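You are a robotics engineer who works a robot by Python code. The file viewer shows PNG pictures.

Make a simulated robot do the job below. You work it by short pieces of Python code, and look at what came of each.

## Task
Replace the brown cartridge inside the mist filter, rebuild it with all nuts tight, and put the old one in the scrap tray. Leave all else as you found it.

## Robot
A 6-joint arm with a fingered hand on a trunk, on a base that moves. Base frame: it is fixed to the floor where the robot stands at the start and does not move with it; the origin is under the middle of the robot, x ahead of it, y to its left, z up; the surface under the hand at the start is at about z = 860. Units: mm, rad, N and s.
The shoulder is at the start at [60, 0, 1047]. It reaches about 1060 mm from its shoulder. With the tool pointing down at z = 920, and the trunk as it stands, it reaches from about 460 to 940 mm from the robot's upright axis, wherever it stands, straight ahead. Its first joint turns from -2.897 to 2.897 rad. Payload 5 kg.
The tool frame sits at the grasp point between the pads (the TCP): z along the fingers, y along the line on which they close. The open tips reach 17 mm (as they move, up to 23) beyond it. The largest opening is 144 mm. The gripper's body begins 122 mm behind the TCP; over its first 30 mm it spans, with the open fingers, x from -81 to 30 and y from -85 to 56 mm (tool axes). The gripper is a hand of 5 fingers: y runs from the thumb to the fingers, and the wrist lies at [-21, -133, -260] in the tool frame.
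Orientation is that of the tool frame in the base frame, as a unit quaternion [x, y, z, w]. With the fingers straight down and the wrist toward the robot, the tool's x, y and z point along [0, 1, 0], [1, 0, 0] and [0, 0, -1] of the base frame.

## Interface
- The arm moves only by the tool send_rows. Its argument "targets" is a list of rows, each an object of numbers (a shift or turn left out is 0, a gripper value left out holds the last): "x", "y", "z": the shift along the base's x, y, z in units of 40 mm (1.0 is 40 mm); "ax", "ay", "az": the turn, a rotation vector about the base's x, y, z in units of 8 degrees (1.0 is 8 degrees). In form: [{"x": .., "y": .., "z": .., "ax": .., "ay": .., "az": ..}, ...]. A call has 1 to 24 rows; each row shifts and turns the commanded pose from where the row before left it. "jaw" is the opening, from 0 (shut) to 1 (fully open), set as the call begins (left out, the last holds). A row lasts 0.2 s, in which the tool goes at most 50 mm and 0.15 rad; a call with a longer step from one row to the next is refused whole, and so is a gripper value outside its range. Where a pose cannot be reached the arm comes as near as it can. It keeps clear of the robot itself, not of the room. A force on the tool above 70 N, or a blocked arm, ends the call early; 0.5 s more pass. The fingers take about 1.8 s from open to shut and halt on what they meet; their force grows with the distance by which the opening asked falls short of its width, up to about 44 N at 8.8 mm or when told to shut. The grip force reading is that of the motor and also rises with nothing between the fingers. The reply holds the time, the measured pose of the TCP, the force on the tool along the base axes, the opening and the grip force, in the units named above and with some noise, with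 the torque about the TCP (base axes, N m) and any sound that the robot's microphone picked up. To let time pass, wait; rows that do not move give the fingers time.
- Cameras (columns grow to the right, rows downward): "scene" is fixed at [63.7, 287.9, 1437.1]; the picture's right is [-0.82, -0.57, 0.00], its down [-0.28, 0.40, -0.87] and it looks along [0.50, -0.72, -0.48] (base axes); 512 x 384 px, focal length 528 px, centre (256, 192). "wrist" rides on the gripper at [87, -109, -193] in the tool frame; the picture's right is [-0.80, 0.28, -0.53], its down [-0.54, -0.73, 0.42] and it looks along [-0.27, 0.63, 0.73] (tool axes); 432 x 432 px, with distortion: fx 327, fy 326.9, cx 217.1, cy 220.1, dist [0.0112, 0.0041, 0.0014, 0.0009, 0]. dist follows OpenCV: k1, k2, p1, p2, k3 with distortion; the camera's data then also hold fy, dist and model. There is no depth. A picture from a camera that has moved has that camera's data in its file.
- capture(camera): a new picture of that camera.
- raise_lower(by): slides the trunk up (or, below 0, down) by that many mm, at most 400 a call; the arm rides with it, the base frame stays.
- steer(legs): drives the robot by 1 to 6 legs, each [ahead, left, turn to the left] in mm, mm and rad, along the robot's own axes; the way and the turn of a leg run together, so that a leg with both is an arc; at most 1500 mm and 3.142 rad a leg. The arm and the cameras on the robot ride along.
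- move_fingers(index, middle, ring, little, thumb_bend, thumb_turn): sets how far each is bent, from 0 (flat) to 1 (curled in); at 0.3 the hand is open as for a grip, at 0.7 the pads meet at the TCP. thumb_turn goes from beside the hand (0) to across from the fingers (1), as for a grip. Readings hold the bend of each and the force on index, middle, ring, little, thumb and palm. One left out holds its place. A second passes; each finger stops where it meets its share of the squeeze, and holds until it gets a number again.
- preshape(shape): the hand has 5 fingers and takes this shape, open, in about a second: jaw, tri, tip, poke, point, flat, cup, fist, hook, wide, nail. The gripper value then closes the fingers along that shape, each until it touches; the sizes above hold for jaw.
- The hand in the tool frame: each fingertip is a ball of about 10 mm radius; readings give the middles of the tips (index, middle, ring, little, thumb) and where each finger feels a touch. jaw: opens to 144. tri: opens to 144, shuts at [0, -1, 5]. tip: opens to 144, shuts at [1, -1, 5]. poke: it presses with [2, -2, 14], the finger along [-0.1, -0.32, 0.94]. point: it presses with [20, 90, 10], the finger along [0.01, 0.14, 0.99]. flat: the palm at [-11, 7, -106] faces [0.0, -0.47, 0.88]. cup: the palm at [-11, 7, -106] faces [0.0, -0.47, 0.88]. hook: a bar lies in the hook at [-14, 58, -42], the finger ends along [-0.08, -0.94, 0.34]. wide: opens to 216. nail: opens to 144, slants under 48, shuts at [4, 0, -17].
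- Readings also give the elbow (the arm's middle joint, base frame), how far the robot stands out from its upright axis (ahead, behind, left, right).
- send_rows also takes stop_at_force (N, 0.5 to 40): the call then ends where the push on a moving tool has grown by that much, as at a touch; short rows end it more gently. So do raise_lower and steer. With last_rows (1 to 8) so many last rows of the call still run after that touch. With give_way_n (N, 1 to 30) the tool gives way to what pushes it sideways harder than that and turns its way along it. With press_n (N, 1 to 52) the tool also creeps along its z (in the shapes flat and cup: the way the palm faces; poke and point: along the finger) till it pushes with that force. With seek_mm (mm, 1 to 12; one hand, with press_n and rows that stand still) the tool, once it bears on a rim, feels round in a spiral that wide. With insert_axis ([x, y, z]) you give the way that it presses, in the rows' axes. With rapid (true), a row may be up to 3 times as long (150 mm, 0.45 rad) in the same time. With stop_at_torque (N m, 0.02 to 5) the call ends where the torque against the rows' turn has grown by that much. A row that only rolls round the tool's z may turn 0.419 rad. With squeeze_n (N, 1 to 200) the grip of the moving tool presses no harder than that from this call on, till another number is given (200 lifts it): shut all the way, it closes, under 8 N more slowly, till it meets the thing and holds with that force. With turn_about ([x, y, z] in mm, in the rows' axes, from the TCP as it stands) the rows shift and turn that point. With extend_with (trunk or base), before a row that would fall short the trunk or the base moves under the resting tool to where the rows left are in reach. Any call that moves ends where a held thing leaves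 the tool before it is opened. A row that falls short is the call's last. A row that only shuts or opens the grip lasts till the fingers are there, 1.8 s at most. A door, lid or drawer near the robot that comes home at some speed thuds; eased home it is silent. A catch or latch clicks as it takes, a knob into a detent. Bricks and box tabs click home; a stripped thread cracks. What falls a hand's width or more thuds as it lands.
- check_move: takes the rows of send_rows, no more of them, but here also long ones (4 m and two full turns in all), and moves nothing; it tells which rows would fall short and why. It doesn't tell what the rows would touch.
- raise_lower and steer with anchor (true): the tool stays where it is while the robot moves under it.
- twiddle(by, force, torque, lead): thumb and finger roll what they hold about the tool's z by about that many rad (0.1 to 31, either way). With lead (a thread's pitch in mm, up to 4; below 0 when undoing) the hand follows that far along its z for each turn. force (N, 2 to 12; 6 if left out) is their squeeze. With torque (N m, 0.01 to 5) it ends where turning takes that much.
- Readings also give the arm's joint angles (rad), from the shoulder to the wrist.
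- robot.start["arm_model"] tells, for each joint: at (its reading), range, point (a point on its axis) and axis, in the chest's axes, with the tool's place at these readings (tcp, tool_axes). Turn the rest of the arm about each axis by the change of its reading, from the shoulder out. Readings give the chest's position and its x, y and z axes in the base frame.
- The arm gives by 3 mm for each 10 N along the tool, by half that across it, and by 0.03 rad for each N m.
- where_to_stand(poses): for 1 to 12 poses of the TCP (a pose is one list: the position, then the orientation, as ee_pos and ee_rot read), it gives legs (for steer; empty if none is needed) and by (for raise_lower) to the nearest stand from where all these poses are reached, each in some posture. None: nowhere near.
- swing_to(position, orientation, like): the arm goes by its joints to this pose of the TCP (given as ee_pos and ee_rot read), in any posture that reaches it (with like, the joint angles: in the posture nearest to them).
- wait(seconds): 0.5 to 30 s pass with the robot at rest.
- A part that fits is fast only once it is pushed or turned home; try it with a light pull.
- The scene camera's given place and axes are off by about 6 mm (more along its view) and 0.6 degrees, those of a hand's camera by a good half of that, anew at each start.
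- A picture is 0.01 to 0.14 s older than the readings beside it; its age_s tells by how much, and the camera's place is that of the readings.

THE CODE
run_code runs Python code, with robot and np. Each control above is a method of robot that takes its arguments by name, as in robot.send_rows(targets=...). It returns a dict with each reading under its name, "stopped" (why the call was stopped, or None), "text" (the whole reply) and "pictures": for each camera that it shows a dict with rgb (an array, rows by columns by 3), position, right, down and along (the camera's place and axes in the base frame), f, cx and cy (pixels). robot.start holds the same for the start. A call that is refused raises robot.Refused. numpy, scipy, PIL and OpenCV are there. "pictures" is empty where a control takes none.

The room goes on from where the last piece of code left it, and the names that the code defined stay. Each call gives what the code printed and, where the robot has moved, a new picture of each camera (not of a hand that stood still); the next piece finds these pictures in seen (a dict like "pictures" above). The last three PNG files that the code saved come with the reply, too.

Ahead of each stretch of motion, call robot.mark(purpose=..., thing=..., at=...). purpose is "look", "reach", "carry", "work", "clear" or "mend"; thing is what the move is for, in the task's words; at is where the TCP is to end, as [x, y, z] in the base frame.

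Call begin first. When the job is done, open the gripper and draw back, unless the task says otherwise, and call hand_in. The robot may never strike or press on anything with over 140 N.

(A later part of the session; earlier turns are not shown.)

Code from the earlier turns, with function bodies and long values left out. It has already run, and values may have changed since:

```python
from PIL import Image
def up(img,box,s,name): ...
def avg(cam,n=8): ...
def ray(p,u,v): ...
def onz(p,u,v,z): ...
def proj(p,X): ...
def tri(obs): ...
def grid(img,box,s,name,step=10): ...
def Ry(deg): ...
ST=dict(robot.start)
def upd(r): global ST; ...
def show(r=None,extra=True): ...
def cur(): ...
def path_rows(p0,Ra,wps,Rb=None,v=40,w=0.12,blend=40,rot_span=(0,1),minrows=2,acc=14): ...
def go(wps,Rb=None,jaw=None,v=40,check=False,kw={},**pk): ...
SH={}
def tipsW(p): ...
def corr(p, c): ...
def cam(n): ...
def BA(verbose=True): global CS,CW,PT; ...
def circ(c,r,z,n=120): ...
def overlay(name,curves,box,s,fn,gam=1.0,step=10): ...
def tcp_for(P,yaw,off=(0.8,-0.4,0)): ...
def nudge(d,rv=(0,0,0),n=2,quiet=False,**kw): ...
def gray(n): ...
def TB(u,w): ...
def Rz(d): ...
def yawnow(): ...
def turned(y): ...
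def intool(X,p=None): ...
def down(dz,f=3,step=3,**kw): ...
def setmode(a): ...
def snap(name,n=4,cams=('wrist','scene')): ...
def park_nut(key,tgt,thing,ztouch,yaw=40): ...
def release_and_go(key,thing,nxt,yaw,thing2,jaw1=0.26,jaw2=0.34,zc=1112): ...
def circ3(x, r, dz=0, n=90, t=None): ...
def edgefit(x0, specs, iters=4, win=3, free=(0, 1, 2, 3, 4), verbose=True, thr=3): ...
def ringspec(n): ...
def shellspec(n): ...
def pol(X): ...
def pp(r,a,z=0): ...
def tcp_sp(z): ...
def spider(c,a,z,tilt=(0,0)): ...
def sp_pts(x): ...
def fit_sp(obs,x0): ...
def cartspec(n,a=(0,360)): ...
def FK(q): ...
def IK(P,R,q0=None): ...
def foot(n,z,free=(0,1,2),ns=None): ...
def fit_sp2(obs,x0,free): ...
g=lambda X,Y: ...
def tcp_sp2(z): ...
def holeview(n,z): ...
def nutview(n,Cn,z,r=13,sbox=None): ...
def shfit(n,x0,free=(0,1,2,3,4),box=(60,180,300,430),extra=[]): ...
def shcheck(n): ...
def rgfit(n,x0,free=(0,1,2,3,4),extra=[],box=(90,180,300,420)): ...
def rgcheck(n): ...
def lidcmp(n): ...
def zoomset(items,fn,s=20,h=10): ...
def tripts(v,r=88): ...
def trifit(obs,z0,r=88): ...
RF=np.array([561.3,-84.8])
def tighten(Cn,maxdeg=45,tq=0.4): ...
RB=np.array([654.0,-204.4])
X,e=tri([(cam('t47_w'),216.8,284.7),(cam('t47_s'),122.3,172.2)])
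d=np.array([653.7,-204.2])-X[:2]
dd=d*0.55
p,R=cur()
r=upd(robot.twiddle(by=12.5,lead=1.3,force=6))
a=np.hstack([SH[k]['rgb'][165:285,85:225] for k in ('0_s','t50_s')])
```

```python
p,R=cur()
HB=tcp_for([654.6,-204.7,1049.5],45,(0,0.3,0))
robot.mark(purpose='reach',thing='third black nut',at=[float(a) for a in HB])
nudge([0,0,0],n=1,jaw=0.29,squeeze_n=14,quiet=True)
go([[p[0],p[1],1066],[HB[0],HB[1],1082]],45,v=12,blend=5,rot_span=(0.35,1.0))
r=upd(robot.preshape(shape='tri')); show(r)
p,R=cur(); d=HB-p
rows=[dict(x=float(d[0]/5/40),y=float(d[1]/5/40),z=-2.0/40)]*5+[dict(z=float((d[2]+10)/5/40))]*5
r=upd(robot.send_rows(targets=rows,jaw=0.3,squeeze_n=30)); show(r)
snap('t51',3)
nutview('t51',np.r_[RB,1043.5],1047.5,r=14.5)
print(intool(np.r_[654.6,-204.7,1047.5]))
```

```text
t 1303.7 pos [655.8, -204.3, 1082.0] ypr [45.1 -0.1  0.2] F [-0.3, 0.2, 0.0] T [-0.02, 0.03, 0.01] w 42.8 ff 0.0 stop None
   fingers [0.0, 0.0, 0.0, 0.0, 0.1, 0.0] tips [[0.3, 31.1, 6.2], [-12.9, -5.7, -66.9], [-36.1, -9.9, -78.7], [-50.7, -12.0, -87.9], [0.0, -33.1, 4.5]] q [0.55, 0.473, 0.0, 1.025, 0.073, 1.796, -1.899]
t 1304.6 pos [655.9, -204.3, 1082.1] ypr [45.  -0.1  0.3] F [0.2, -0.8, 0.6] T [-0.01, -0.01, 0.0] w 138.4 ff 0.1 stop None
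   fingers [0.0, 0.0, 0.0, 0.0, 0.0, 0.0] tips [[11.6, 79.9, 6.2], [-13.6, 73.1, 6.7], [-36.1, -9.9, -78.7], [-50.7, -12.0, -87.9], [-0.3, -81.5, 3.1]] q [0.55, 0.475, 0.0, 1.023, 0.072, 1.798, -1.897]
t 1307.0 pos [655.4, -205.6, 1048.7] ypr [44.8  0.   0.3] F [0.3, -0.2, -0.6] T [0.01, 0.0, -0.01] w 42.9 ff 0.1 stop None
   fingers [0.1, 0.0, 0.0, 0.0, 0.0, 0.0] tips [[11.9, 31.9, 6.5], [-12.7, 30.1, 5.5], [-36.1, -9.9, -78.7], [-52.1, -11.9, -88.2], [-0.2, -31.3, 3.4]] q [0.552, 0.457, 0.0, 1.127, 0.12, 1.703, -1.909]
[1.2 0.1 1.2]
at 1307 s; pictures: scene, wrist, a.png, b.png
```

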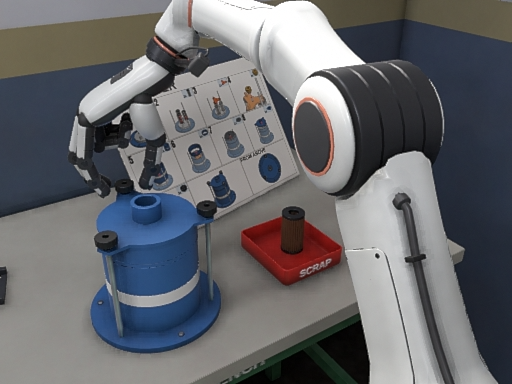

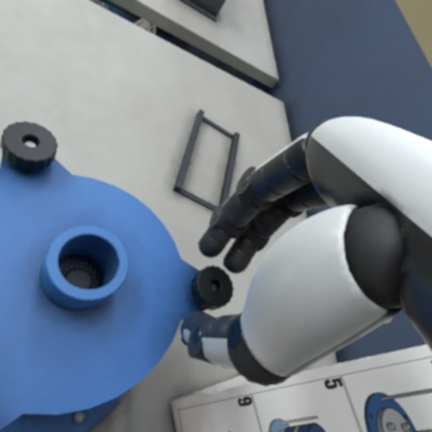

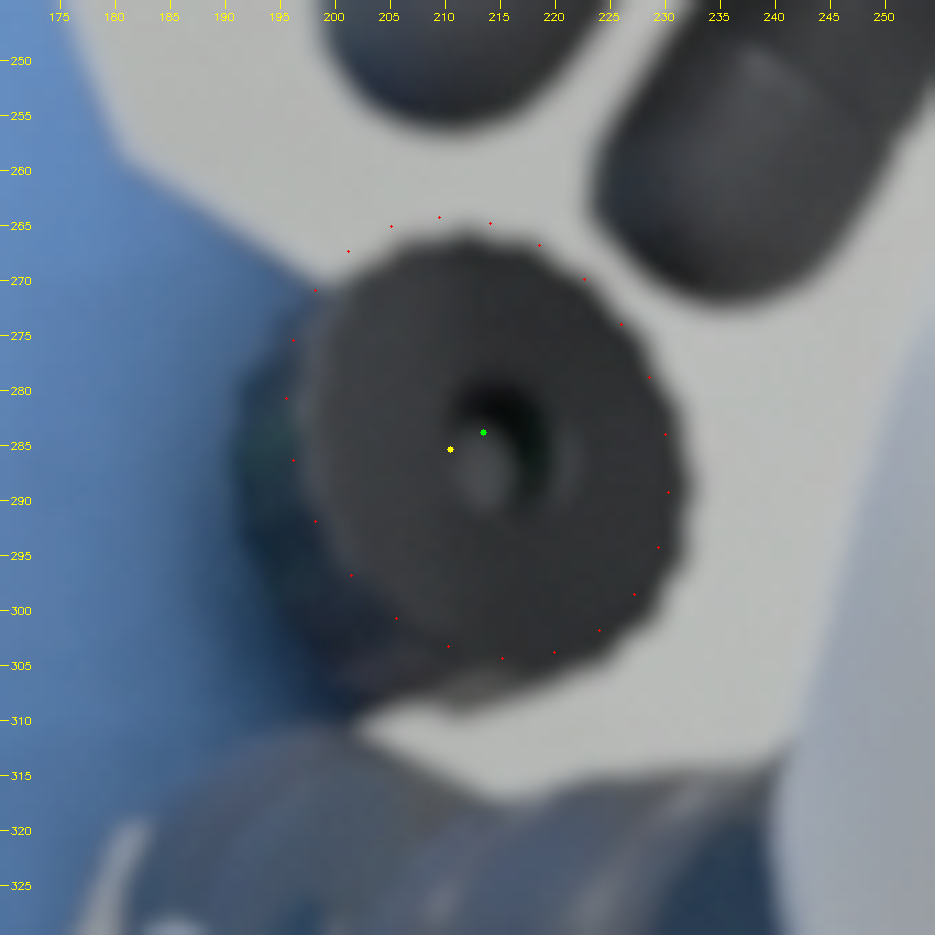

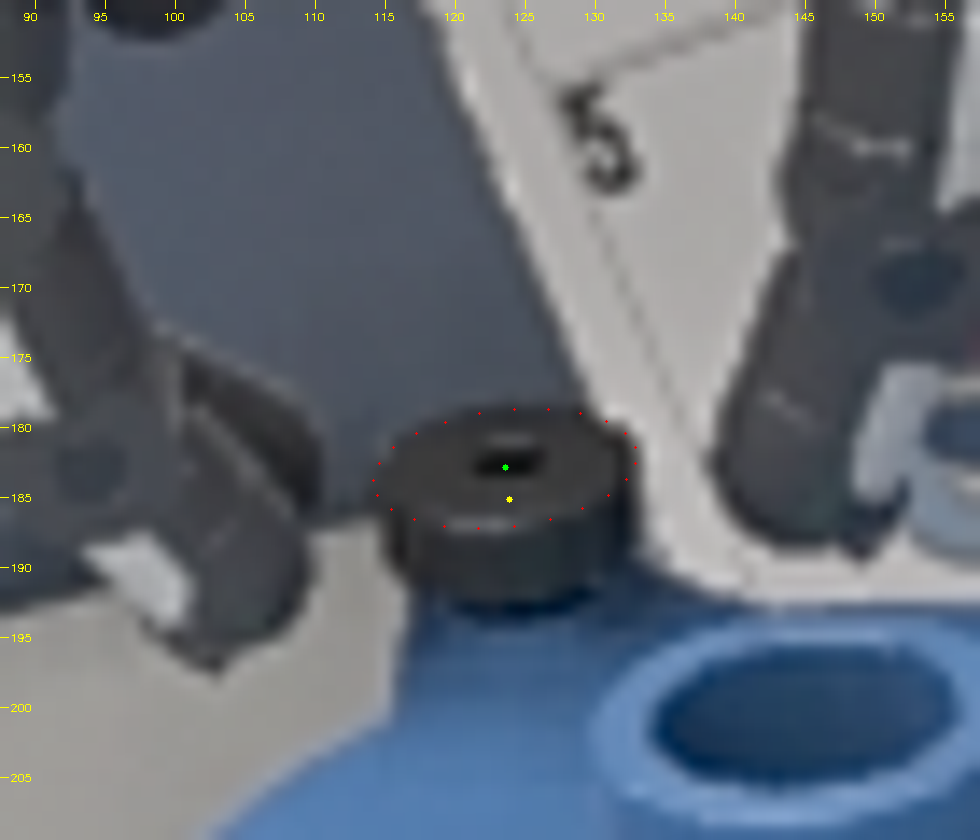

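```python
p,R=cur()
robot.mark(purpose='work',thing='third black nut',at=[float(a) for a in p])
r=nudge([0,0,0],n=1,jaw=0.0,squeeze_n=30,quiet=True)
r=nudge([0,0,0],n=2); print(r.get('touch'))
def stroke(deg,tq):
    y0=yawnow()
    r=nudge([0,0,0],rv=(0,0,-deg),n=int(np.ceil(deg/2.5)),stop_at_torque=tq)
    print('turned',round(yawnow()-y0,1),r.get('touch'),{k:v for k,v in r.items() if 'sound' in k or 'hear' in k}); return r
r=stroke(30,0.33)
snap('t52',3,('wrist',))
a=np.hstack([SH[k]['rgb'][240:330,165:255] for k in ('t51_w','t52_w')]); a=(255*(a/255.)**0.6).astype(np.uint8)
Image.fromarray(a).resize((1440,720),Image.LANCZOS).save('c.png')
```

```text
t 1309.4 pos [655.5, -205.5, 1048.5] ypr [45.1 -0.2  0.5] F [1.9, 0.0, -0.1] T [0.01, -0.01, 0.03] w 20.0 ff 24.0 stop None
   fingers [11.4, 13.1, 0.1, 0.1, 20.7, 0.0] tips [[12.2, 16.9, 5.7], [-12.9, 18.9, 4.9], [-35.1, -8.4, -92.6], [-52.1, -7.8, -100.2], [0.3, -22.3, 4.2]] q [0.552, 0.456, 0.0, 1.131, 0.122, 1.702, -1.911]
[[8.0, 12.4, 5.3], [-7.2, 12.8, 4.8], None, None, [0.6, -13.7, 5.2]]
t 1312.2 pos [655.7, -205.4, 1048.4] ypr [15.3 -0.1 -0.1] F [1.4, 0.3, -0.6] T [0.05, -0.07, 0.05] w 18.3 ff 30.2 stop None
   fingers [13.6, 16.4, 0.0, 0.0, 26.2, 0.0] tips [[13.0, 17.5, 5.3], [-12.9, 18.9, 4.9], [-36.1, -5.8, -92.7], [-52.1, -7.8, -100.2], [0.3, -22.3, 4.2]] q [0.506, 0.248, 0.0, 1.417, 0.173, 1.223, -1.274]
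turned -29.8 [[7.6, 11.9, 5.5], [-8.4, 12.7, 5.6], None, None, [0.7, -14.9, 4.1]] {}
at 1312 s; pictures: scene, wrist, c.png
```

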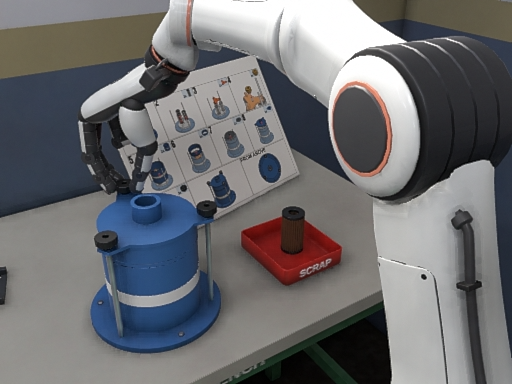

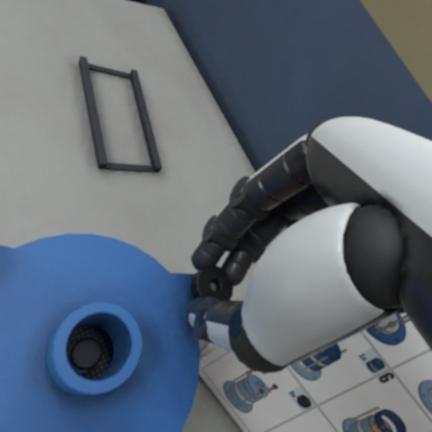

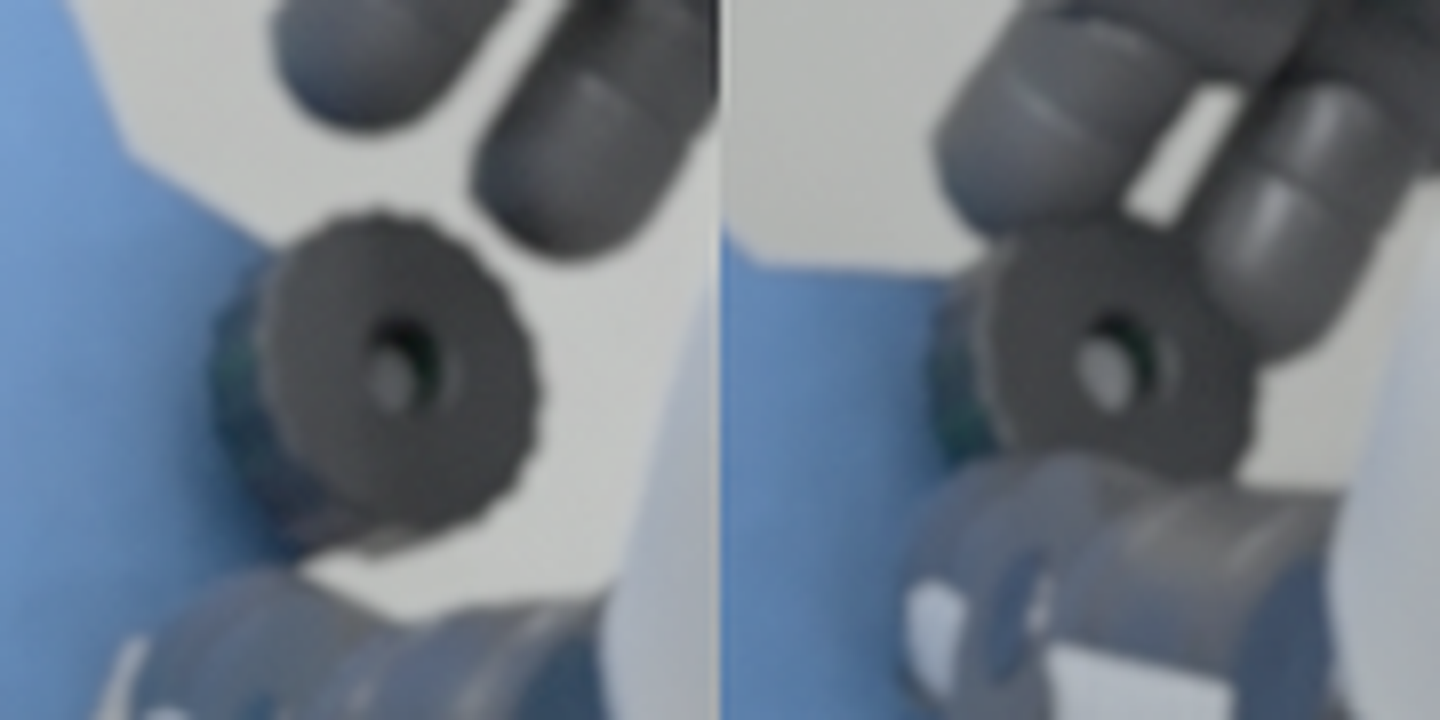

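```python
print(robot.check_move(targets=[dict(az=-1.0)]*9)['text'][:60])
y0=yawnow()
r=nudge([0,0,0],rv=(0,0,-60),n=17,stop_at_torque=0.3)
print('turned',round(yawnow()-y0,1),r.get('touch'))
snap('t53',3)
```

```text
every row is in reach
fingertips at the last pose, as now be
t 1316.0 pos [655.0, -203.6, 1049.5] ypr [-44.4  -0.5  -0.2] F [4.5, 1.2, 0.6] T [-0.05, -0.07, 0.28] w 18.3 ff 30.3 stop None
   fingers [17.9, 15.6, 0.1, 0.1, 26.3, 0.0] tips [[13.0, 17.5, 5.3], [-12.4, 19.0, 5.9], [-36.1, -5.8, -92.7], [-52.1, -7.8, -100.2], [0.3, -22.3, 4.2]] q [0.255, 0.131, 0.0, 1.567, -0.674, 1.045, 0.401]
turned -59.6 [[8.3, 11.5, 5.4], [-8.1, 13.5, 5.9], None, None, [2.0, -13.9, 3.7]]
at 1316 s; pictures: scene, wrist
```

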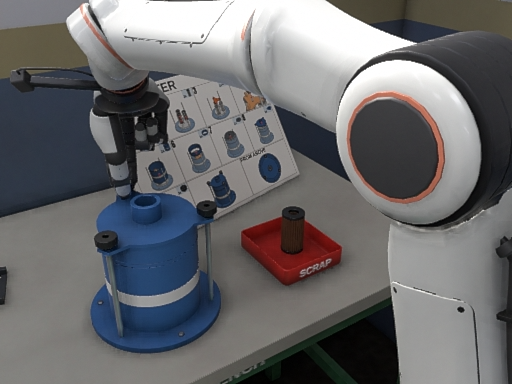

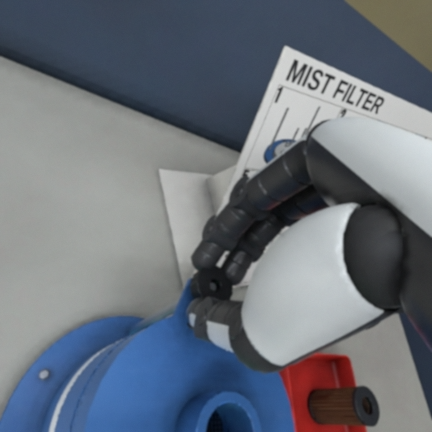

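```python
y0=yawnow()
r=nudge([0,0,0],rv=(0,0,-14),n=10,stop_at_torque=0.12)
print('turned',round(yawnow()-y0,1),r.get('touch')); print(r['text'][-300:])
snap('t54',4)
a=np.hstack([SH[k]['rgb'][165:285,85:225] for k in ('0_s','t54_s')]); Image.fromarray(a).resize((1960,840),Image.LANCZOS).save('c.png')
```

```text
t 1318.2 pos [655.5, -203.2, 1049.5] ypr [-58.1  -0.3   0.1] F [5.2, 1.4, -0.1] T [-0.07, -0.07, 0.4] w 18.0 ff 30.2 stop None
   fingers [17.9, 14.7, 0.0, 0.0, 27.0, 0.0] tips [[13.0, 17.5, 5.3], [-12.4, 19.0, 5.9], [-36.1, -5.8, -92.7], [-52.1, -7.8, -100.2], [0.3, -22.3, 4.2]] q [0.201, 0.18, 0.0, 1.504, -0.867, 1.223, 0.654]
turned -13.7 [[8.0, 11.6, 5.6], [-10.7, 13.3, 6.3], None, None, [1.2, -14.3, 4.3]]
]
joints allow a turn about the tool's z of: [1.222, -2.443]
trunk travel left (down, up): [-385.0, 205.0]
robot x, y, heading: [-2.3, -0.9, 0.001]
stands out: [711.0, 319.0, 319.0, 319.0]
chest position: [1.5, 1.2, 976.0]
chest axes: [[1.0, 0.0, -0.0015], [0.0, 1.0, -0.0001], [0.0015, 0.0001, 1.0]]
at 1318 s; pictures: scene, wrist, c.png
```

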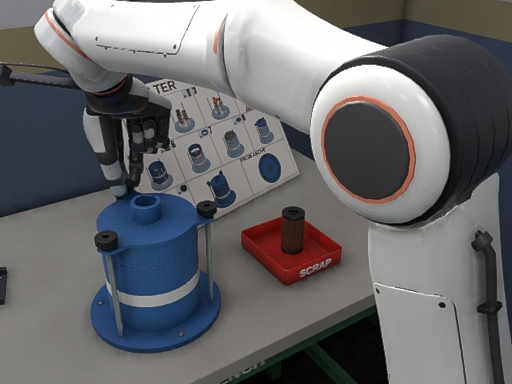

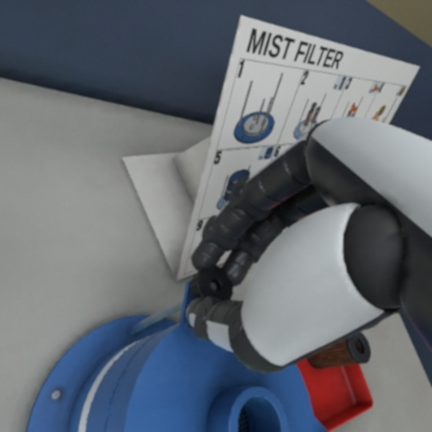

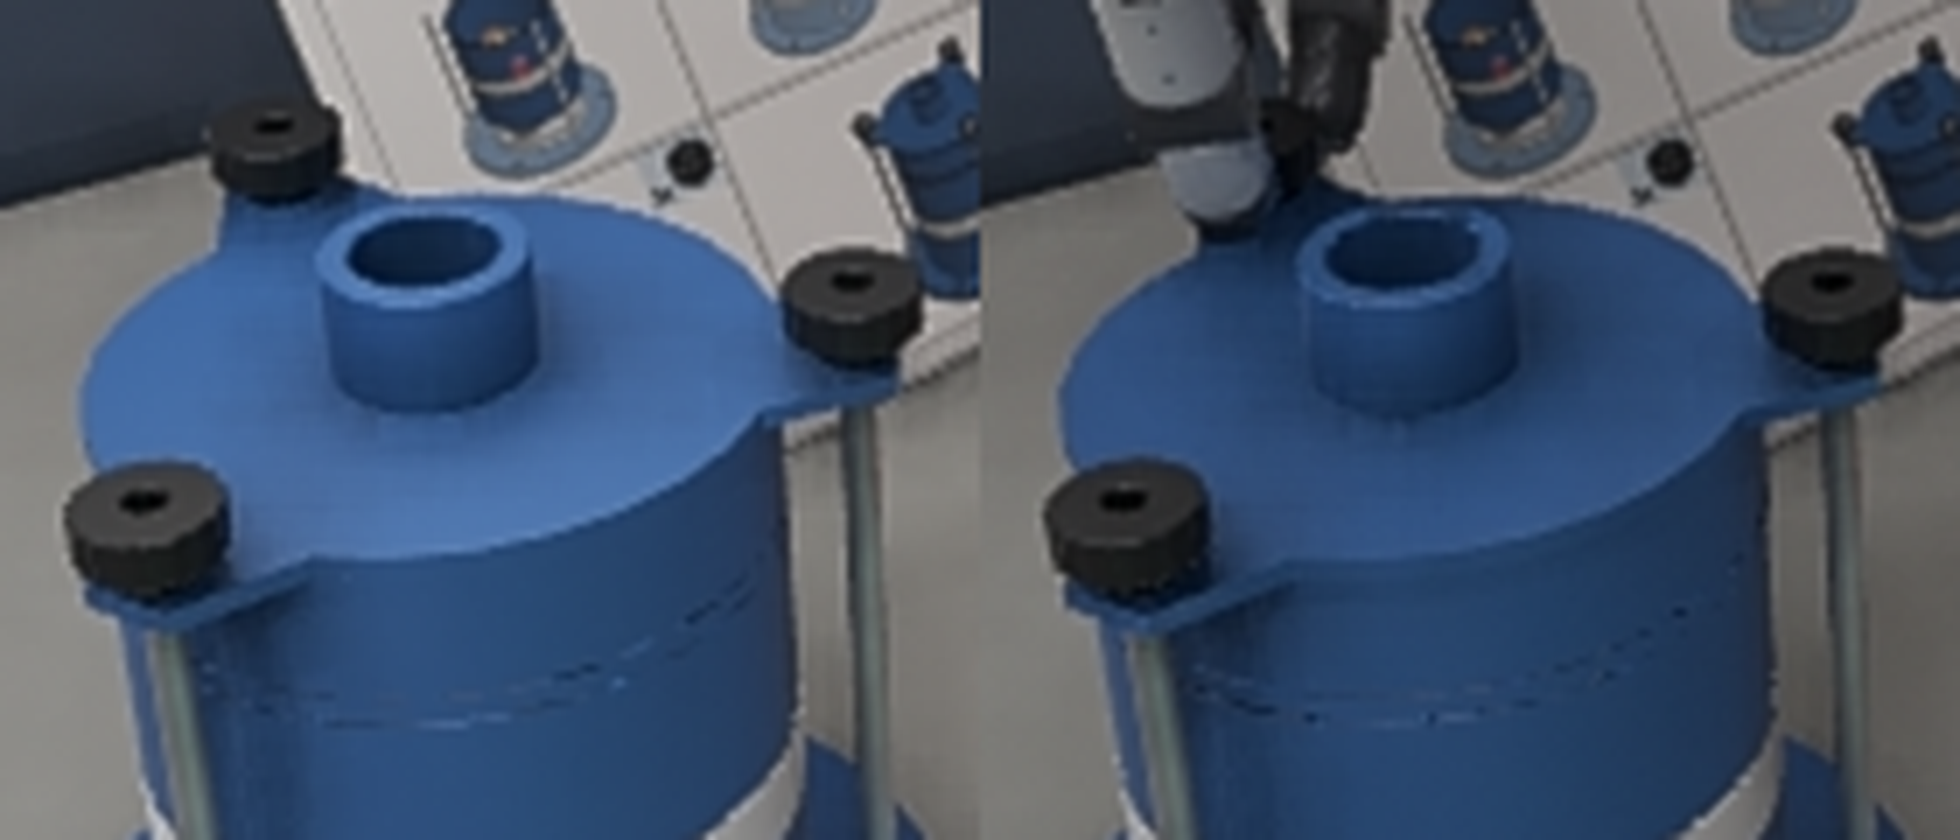

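```python
def tonut(prev,thing,Cn,yaw,n,z=1049.0):
    p,R=cur()
    robot.mark(purpose='clear',thing=prev,at=[float(p[0]),float(p[1]),1090.0])
    nudge([0,0,0],n=1,jaw=0.3,quiet=True)
    H=tcp_for([Cn[0],Cn[1],z],yaw,(0,0,0))
    robot.mark(purpose='reach',thing=thing,at=[float(a) for a in H])
    go([[p[0],p[1],1095],[H[0],H[1],1095],H],yaw,v=20,blend=18,rot_span=(0.14,0.84),acc=8,w=0.14)
    snap(n,3)
    nutview(n,np.r_[Cn,1043.5],1047,r=14.5)
    print(intool(np.r_[Cn,1047]))
tonut('third black nut','first black nut',np.array([561.6,-84.6]),65,'t55')
```

```text
t 1326.4 pos [561.4, -85.2, 1049.5] ypr [63.9 -0.  -0.4] F [-0.1, 0.6, 0.5] T [-0.02, 0.0, -0.01] w 45.6 ff 0.1 stop None
   fingers [0.0, 0.1, 0.1, 0.0, 0.1, 0.0] tips [[12.8, 32.0, 5.7], [-12.4, 32.2, 6.0], [-35.5, -10.4, -77.7], [-50.8, -11.2, -87.9], [0.6, -32.8, 4.5]] q [0.433, 0.159, 0.0, 1.525, 0.101, 1.761, -2.168]
[0.1 0.6 2.5]
at 1326 s; pictures: scene, wrist, a.png, b.png
```

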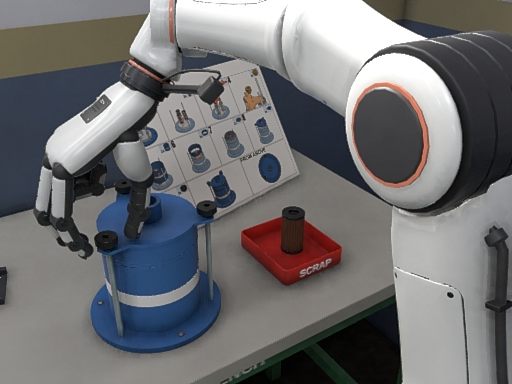

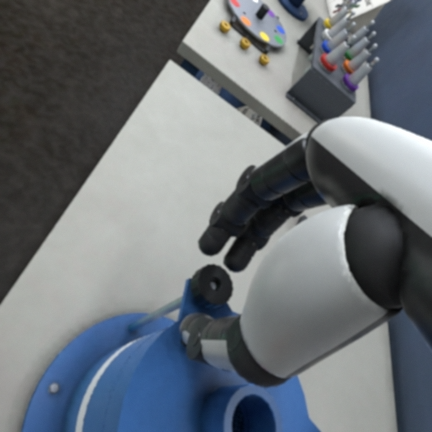

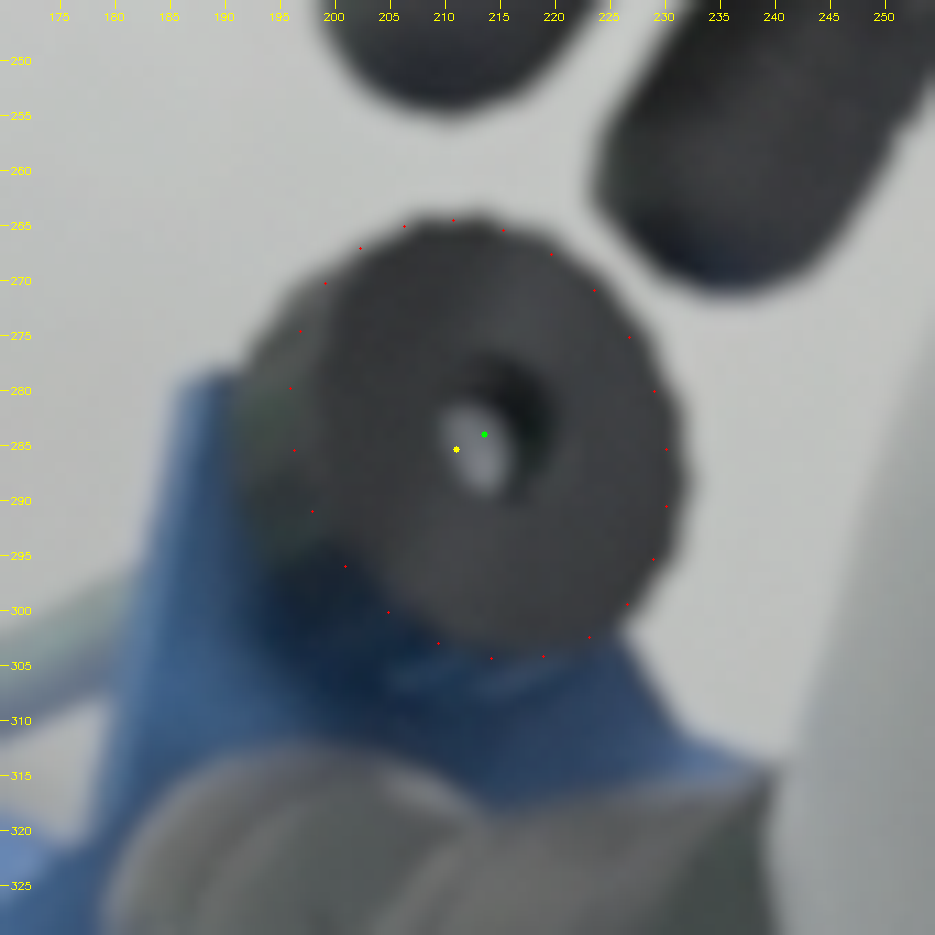

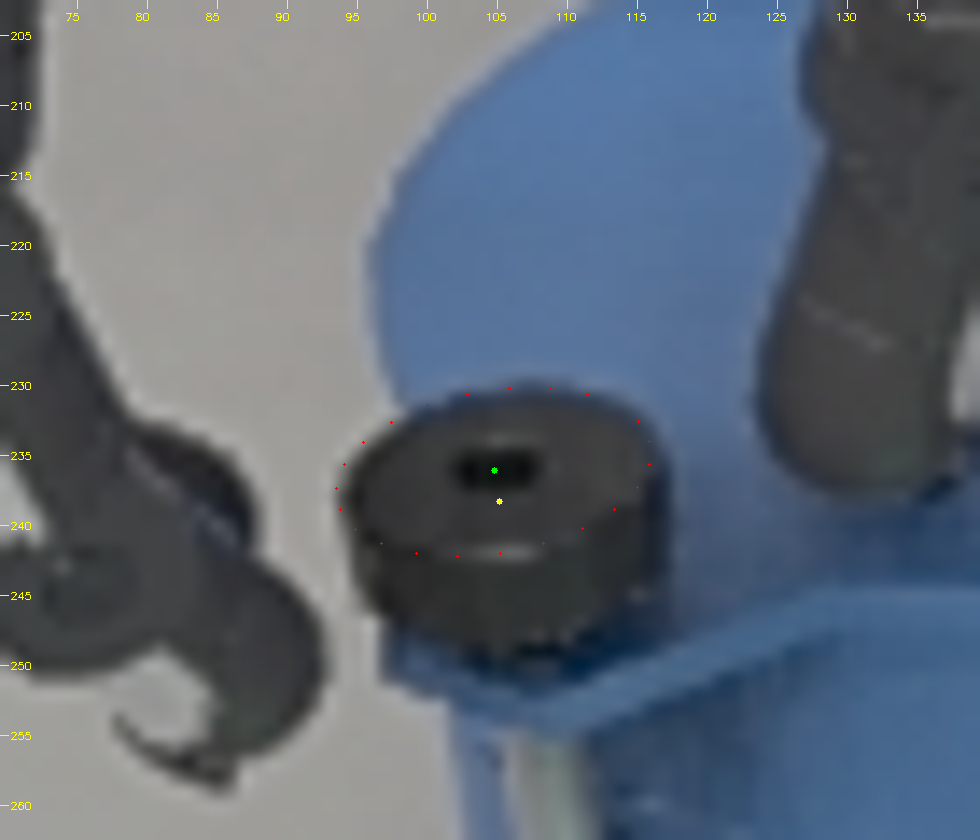

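```python
p,R=cur()
robot.mark(purpose='work',thing='first black nut',at=[float(a) for a in p])
r=nudge(R.apply([0,0.8,0.3]),n=5,jaw=0.0,squeeze_n=30,quiet=True)
r=nudge([0,0,0],n=3); print(r.get('touch'))
assert r['finger forces'][4]>15
y0=yawnow()
r=nudge([0,0,0],rv=(0,0,-96),n=24,stop_at_torque=0.33)
print('turned',round(yawnow()-y0,1),r.get('touch'))
snap('t56',3)
```

```text
t 1329.6 pos [561.6, -84.7, 1050.6] ypr [63.9 -0.1 -0.2] F [-0.1, 0.0, 0.6] T [0.01, -0.03, -0.04] w 17.9 ff 22.2 stop None
   fingers [11.6, 13.8, 0.1, 0.0, 22.8, 0.1] tips [[11.7, 17.4, 6.4], [-11.9, 19.5, 6.3], [-34.6, -5.9, -93.0], [-52.5, -8.0, -99.9], [0.1, -22.6, 4.4]] q [0.433, 0.157, 0.0, 1.529, 0.103, 1.758, -2.166]
[[8.9, 12.7, 6.0], [-7.8, 14.0, 6.0], None, None, [-1.3, -14.0, 3.9]]
t 1334.8 pos [561.2, -83.0, 1049.9] ypr [-32.4   0.2   0. ] F [3.0, 3.6, -0.2] T [0.0, -0.06, 0.03] w 15.4 ff 30.0 stop None
   fingers [16.4, 13.3, 0.0, 0.0, 27.0, 0.1] tips [[14.0, 18.4, 6.0], [-12.3, 18.7, 5.4], [-36.0, -5.9, -92.7], [-52.5, -8.0, -99.9], [-0.7, -21.1, 4.0]] q [0.08, -0.206, 0.0, 1.918, -0.648, 1.026, 0.368]
turned -96.2 [[10.0, 12.3, 5.7], [-8.8, 13.0, 5.9], None, None, [-0.3, -12.8, 4.3]]
at 1335 s; pictures: scene, wrist
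```

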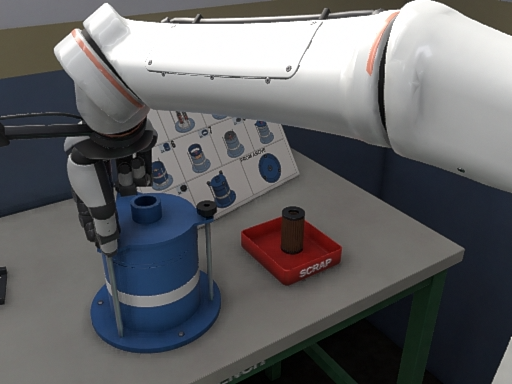

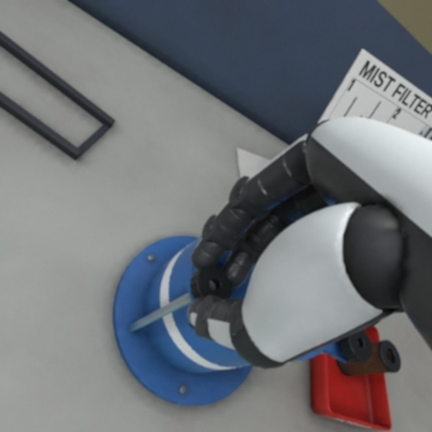

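```python
y0=yawnow()
r=nudge([0.5,0.5,0],rv=(0,0,-52),n=14,stop_at_torque=0.33)
print('turned',round(yawnow()-y0,1),r.get('touch'))
snap('t57',3)
a=np.hstack([SH[k]['rgb'][165:285,85:225] for k in ('0_s','t57_s')]); Image.fromarray(a).resize((1960,840),Image.LANCZOS).save('c.png')
```

```text
t 1337.8 pos [563.3, -83.2, 1048.8] ypr [-84.   -0.2   0.2] F [2.4, 6.4, 0.0] T [0.01, 0.0, 0.02] w 16.3 ff 30.2 stop None
   fingers [17.6, 15.1, 0.0, 0.1, 30.6, 0.1] tips [[12.6, 18.5, 4.9], [-13.3, 18.3, 6.3], [-36.0, -5.9, -92.7], [-52.5, -8.0, -99.9], [-0.4, -21.6, 3.5]] q [-0.096, 0.045, 0.0, 1.662, -1.185, 1.749, 1.11]
turned -51.7 [[8.8, 11.9, 5.2], [-7.8, 13.4, 6.4], None, None, [-0.8, -14.6, 3.8]]
at 1338 s; pictures: scene, wrist, c.png
```

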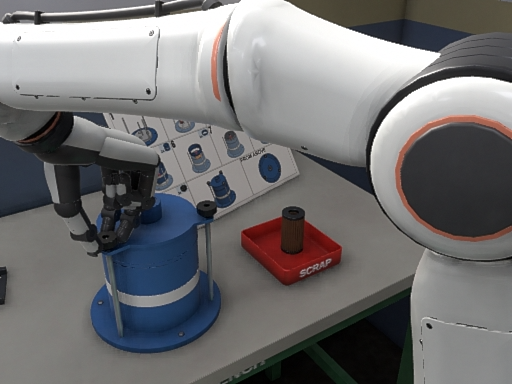

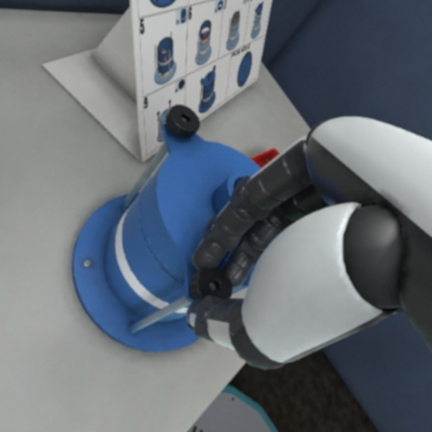

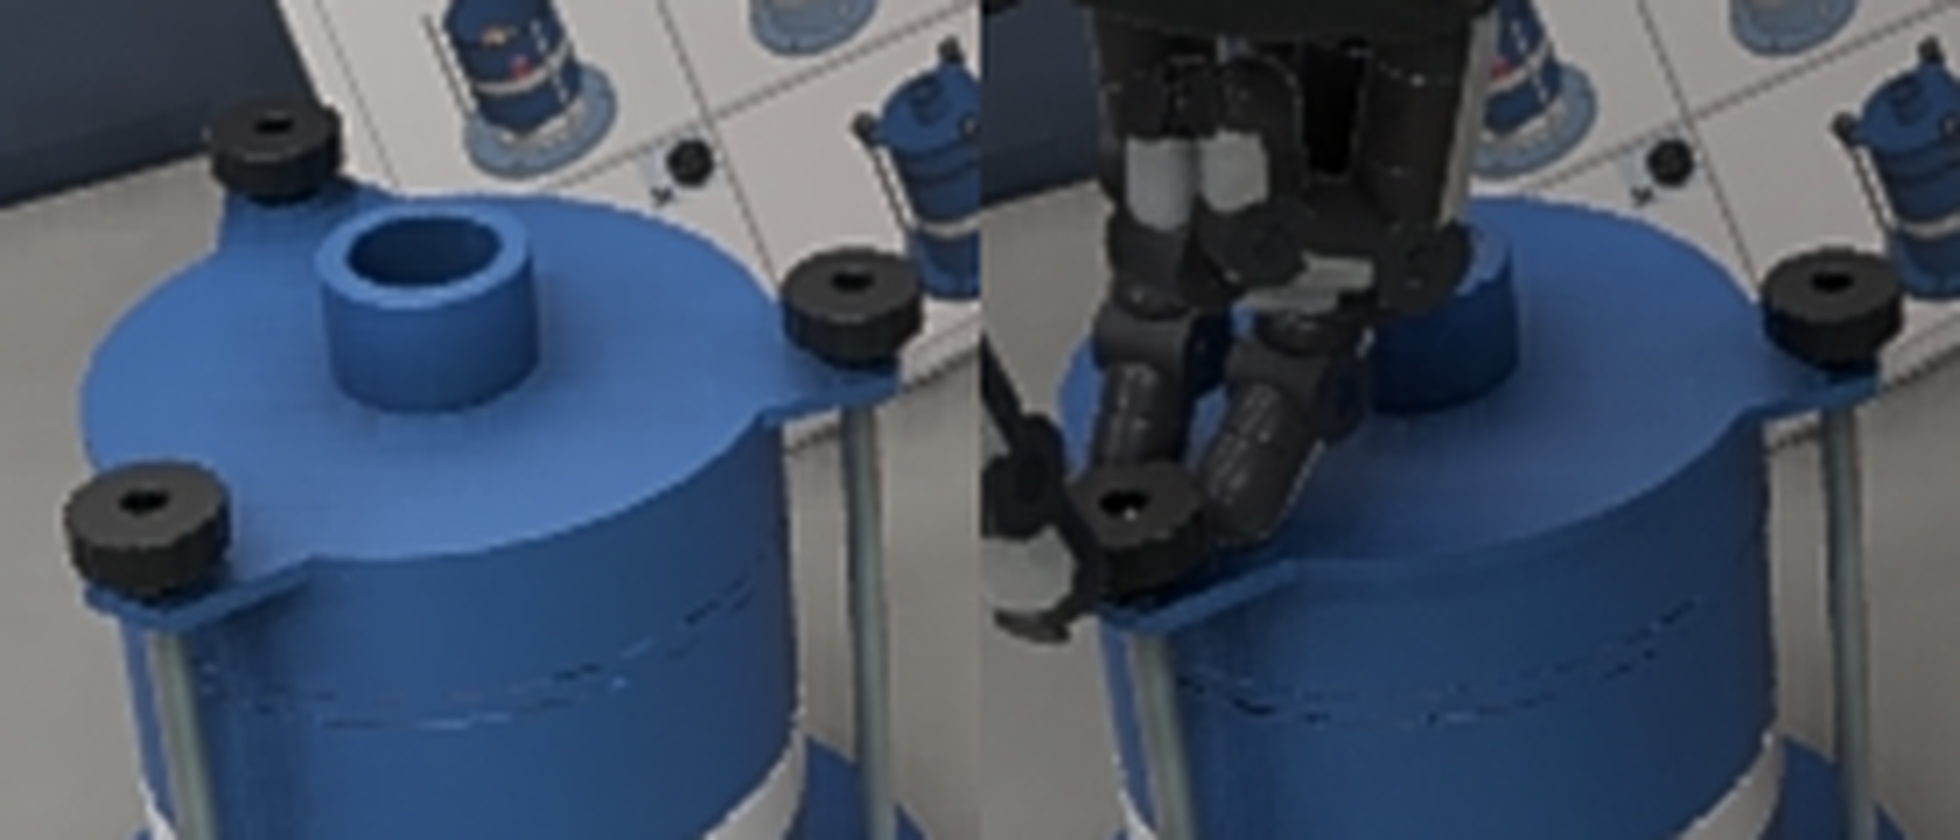

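```python
nudge([0,0,0],n=1,jaw=0.29,quiet=True)
H=tcp_for([561.6,-84.2,1049.3],55,(0,0,0))
go([H],55,w=0.15,acc=20)
r=nudge([0,0,0],n=1,jaw=0.0,squeeze_n=30,quiet=True)
r=nudge([0,0,0],n=2); print(r.get('touch'))
assert r['finger forces'][4]>15
y0=yawnow()
r=nudge([0,0,0],rv=(0,0,-96),n=24,stop_at_torque=0.33)
print('turned',round(yawnow()-y0,1),r.get('touch'))
snap('t58',3)
```

```text
t 1345.5 pos [559.0, -86.0, 1048.6] ypr [55.   0.3 -0. ] F [-0.2, -0.2, -0.3] T [-0.07, 0.04, 0.02] w 41.8 ff 0.0 stop None
   fingers [0.0, 0.0, 0.0, 0.0, 0.0, 0.1] tips [[12.3, 30.7, 5.7], [-13.1, 31.1, 6.0], [-34.8, -10.5, -79.0], [-50.9, -12.0, -86.7], [0.1, -31.8, 4.0]] q [0.44, 0.099, 0.0, 1.6, 0.157, 1.635, -2.0]
t 1348.0 pos [558.9, -84.1, 1049.3] ypr [55.   0.3  0.1] F [0.8, 1.7, 0.4] T [0.03, -0.02, 0.01] w 19.1 ff 21.4 stop None
   fingers [11.3, 7.6, 0.0, 0.0, 18.1, 0.0] tips [[13.1, 18.2, 6.1], [-13.4, 22.1, 4.9], [-36.1, -7.8, -92.5], [-51.9, -8.1, -100.3], [-0.6, -19.9, 3.6]] q [0.44, 0.099, 0.0, 1.6, 0.159, 1.635, -2.0]
[[8.4, 11.6, 5.7], [-9.1, 15.4, 6.1], None, None, [-0.4, -12.5, 4.5]]
t 1354.8 pos [560.3, -81.2, 1047.9] ypr [-40.5  -0.4   0.4] F [6.3, 11.6, -0.2] T [0.0, -0.07, 0.35] w 18.6 ff 30.3 stop None
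   fingers [22.3, 12.3, 0.0, 0.0, 26.9, 0.0] tips [[13.9, 15.6, 6.0], [-13.4, 22.1, 4.9], [-34.7, -5.4, -93.2], [-52.8, -6.4, -100.5], [-0.5, -19.0, 3.0]] q [0.037, -0.194, 0.0, 1.913, -0.77, 1.098, 0.564]
turned -95.4 [[8.7, 11.5, 5.0], [-10.6, 15.2, 5.4], None, None, [-1.2, -10.1, 3.3]]
at 1355 s; pictures: scene, wrist
```

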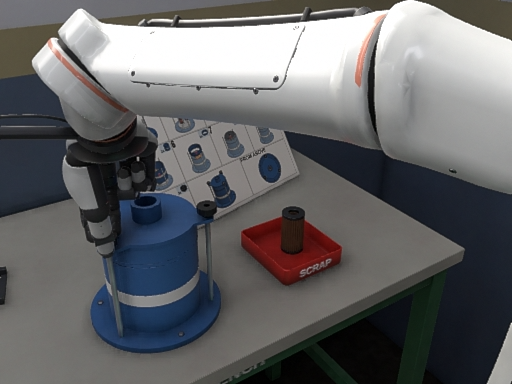

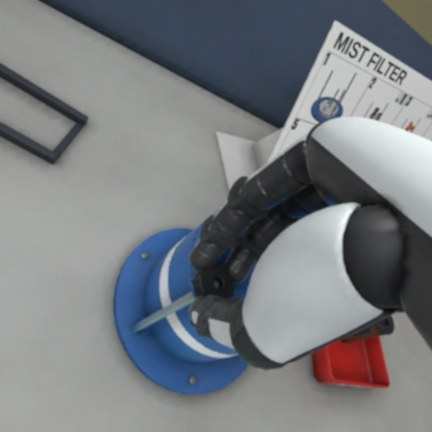

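```python
y0=yawnow()
r=nudge([1.5,2.6,0],rv=(0,0,-8),n=6,stop_at_torque=0.1)
print('turned',round(yawnow()-y0,1),r.get('touch'))
r=upd(robot.wait(seconds=0.5)); print(r['torque'],r['wrist_force'])
snap('t59',4)
a=np.hstack([SH[k]['rgb'][165:285,85:225] for k in ('0_s','t59_s')]); Image.fromarray(a).resize((1960,840),Image.LANCZOS).save('c.png')
```

```text
t 1356.3 pos [562.8, -80.9, 1048.1] ypr [-48.1  -0.6  -0. ] F [10.2, 5.4, 0.2] T [-0.01, -0.06, 0.25] w 18.6 ff 30.2 stop None
   fingers [20.9, 16.9, 0.0, 0.1, 22.2, 0.0] tips [[13.6, 14.6, 4.5], [-11.9, 22.7, 4.9], [-34.7, -5.4, -93.2], [-52.8, -6.4, -100.5], [5.1, -17.1, 3.6]] q [-0.01, -0.161, 0.0, 1.881, -0.888, 1.203, 0.721]
turned -7.6 [[8.7, 11.6, 4.3], [-9.4, 16.0, 5.1], None, None, [4.0, -9.8, 3.0]]
[-0.03, -0.02, 0.26] [10.9, 5.7, -0.5]
at 1357 s; pictures: scene, wrist, c.png
```

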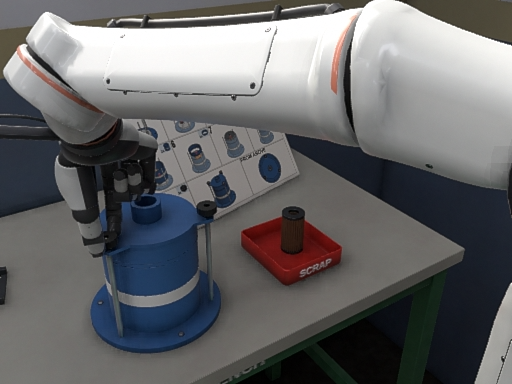

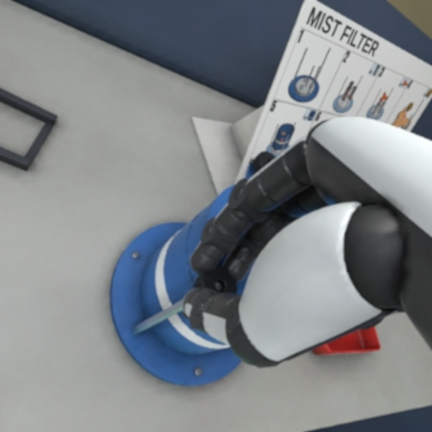

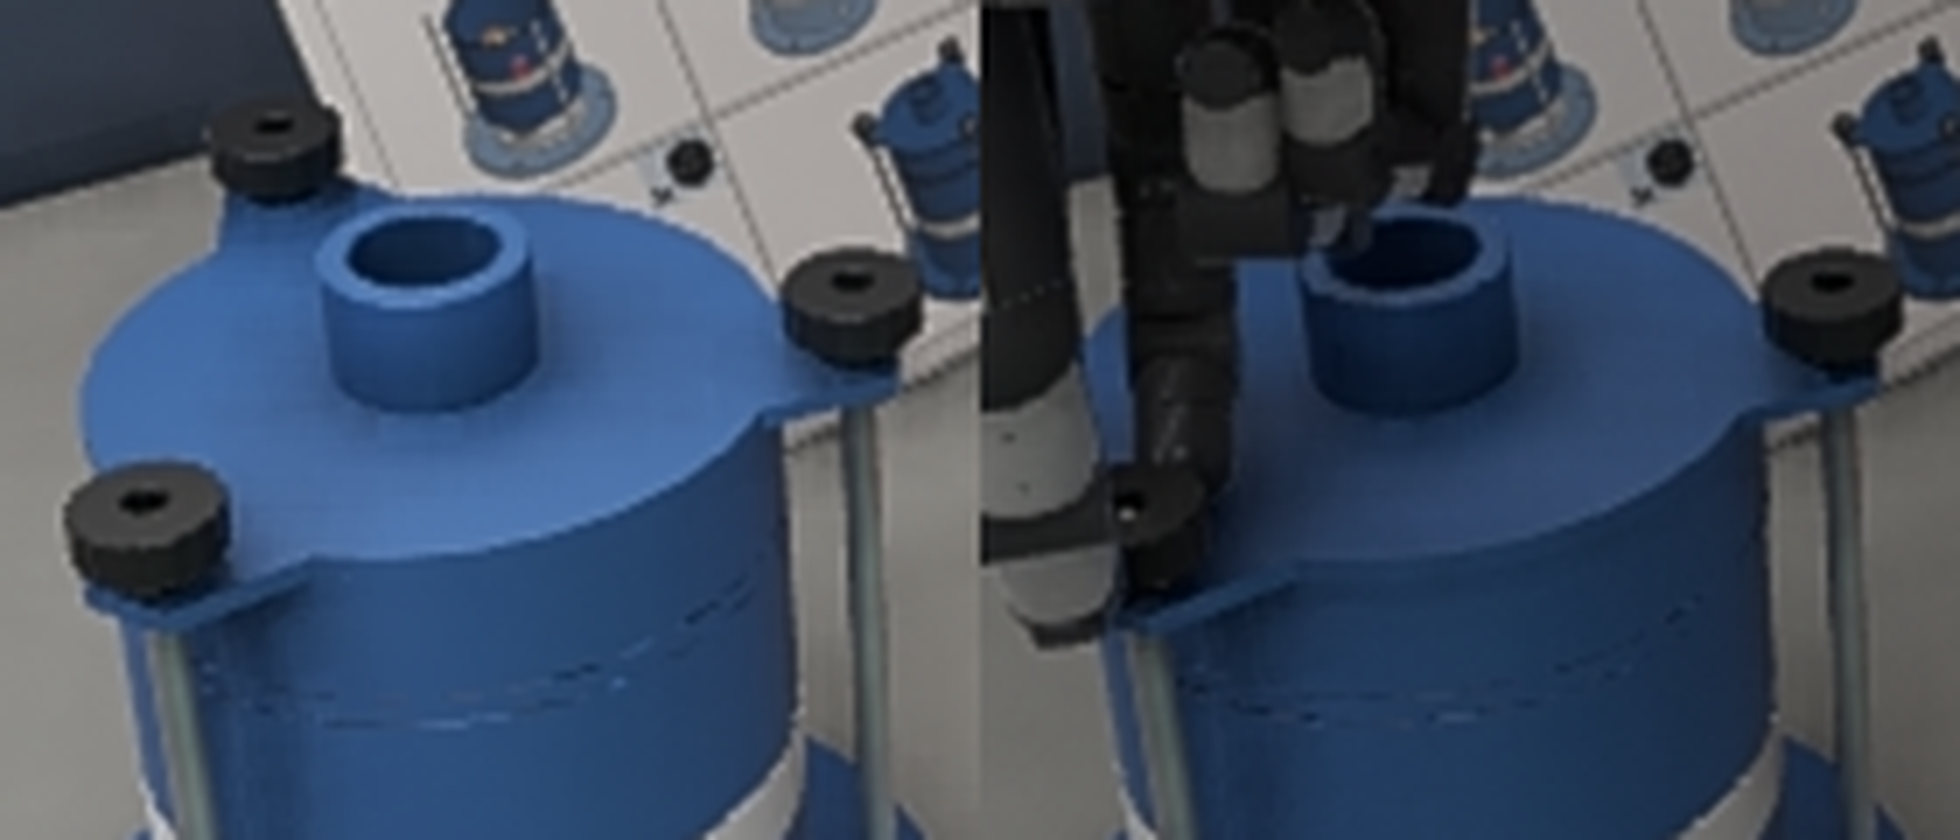

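```python
nudge([0,0,0],n=1,jaw=0.29,quiet=False)
p,R=cur(); H=np.array([561.3,-84.8,1048.3]); d=H-p
r=nudge(d*0.65,rv=(0,0,14),n=3)
snap('t60',3,('wrist',))
overlay('t60_w',[circ(RF,14.5,1046.2,24),[np.r_[RF,1046.2]],[cur()[0]+cur()[1].apply([0,0,cur()[0][2]-1046.2])]],(170,245,255,330),11,'a.png',gam=0.7,step=5)
print(intool(np.r_[RF,1046.2]))
```

```text
t 1359.6 pos [563.2, -79.5, 1049.0] ypr [-47.8  -0.7  -0.1] F [-0.4, -0.9, 0.7] T [0.01, 0.02, 0.01] w 41.8 ff 0.2 stop None
   fingers [0.1, 0.0, 0.0, 0.1, 0.0, 0.0] tips [[12.3, 30.7, 6.3], [-13.4, 30.8, 6.2], [-35.3, -9.9, -80.3], [-50.4, -12.2, -90.0], [0.1, -32.6, 3.4]] q [-0.014, -0.155, 0.0, 1.878, -0.888, 1.199, 0.723]
t 1360.6 pos [557.8, -85.4, 1048.3] ypr [-34.8  -0.2   0.2] F [-0.5, -0.2, -0.2] T [0.02, -0.04, -0.03] w 41.9 ff 0.1 stop None
   fingers [0.0, 0.0, 0.1, 0.0, 0.0, 0.1] tips [[12.3, 30.7, 6.3], [-13.4, 30.8, 6.2], [-35.6, -9.6, -79.6], [-51.2, -13.0, -88.4], [0.1, -32.6, 3.4]] q [0.077, -0.211, 0.0, 1.927, -0.677, 1.038, 0.422]
[2.5 2.5 2.1]
at 1361 s; pictures: scene, wrist, a.png
```

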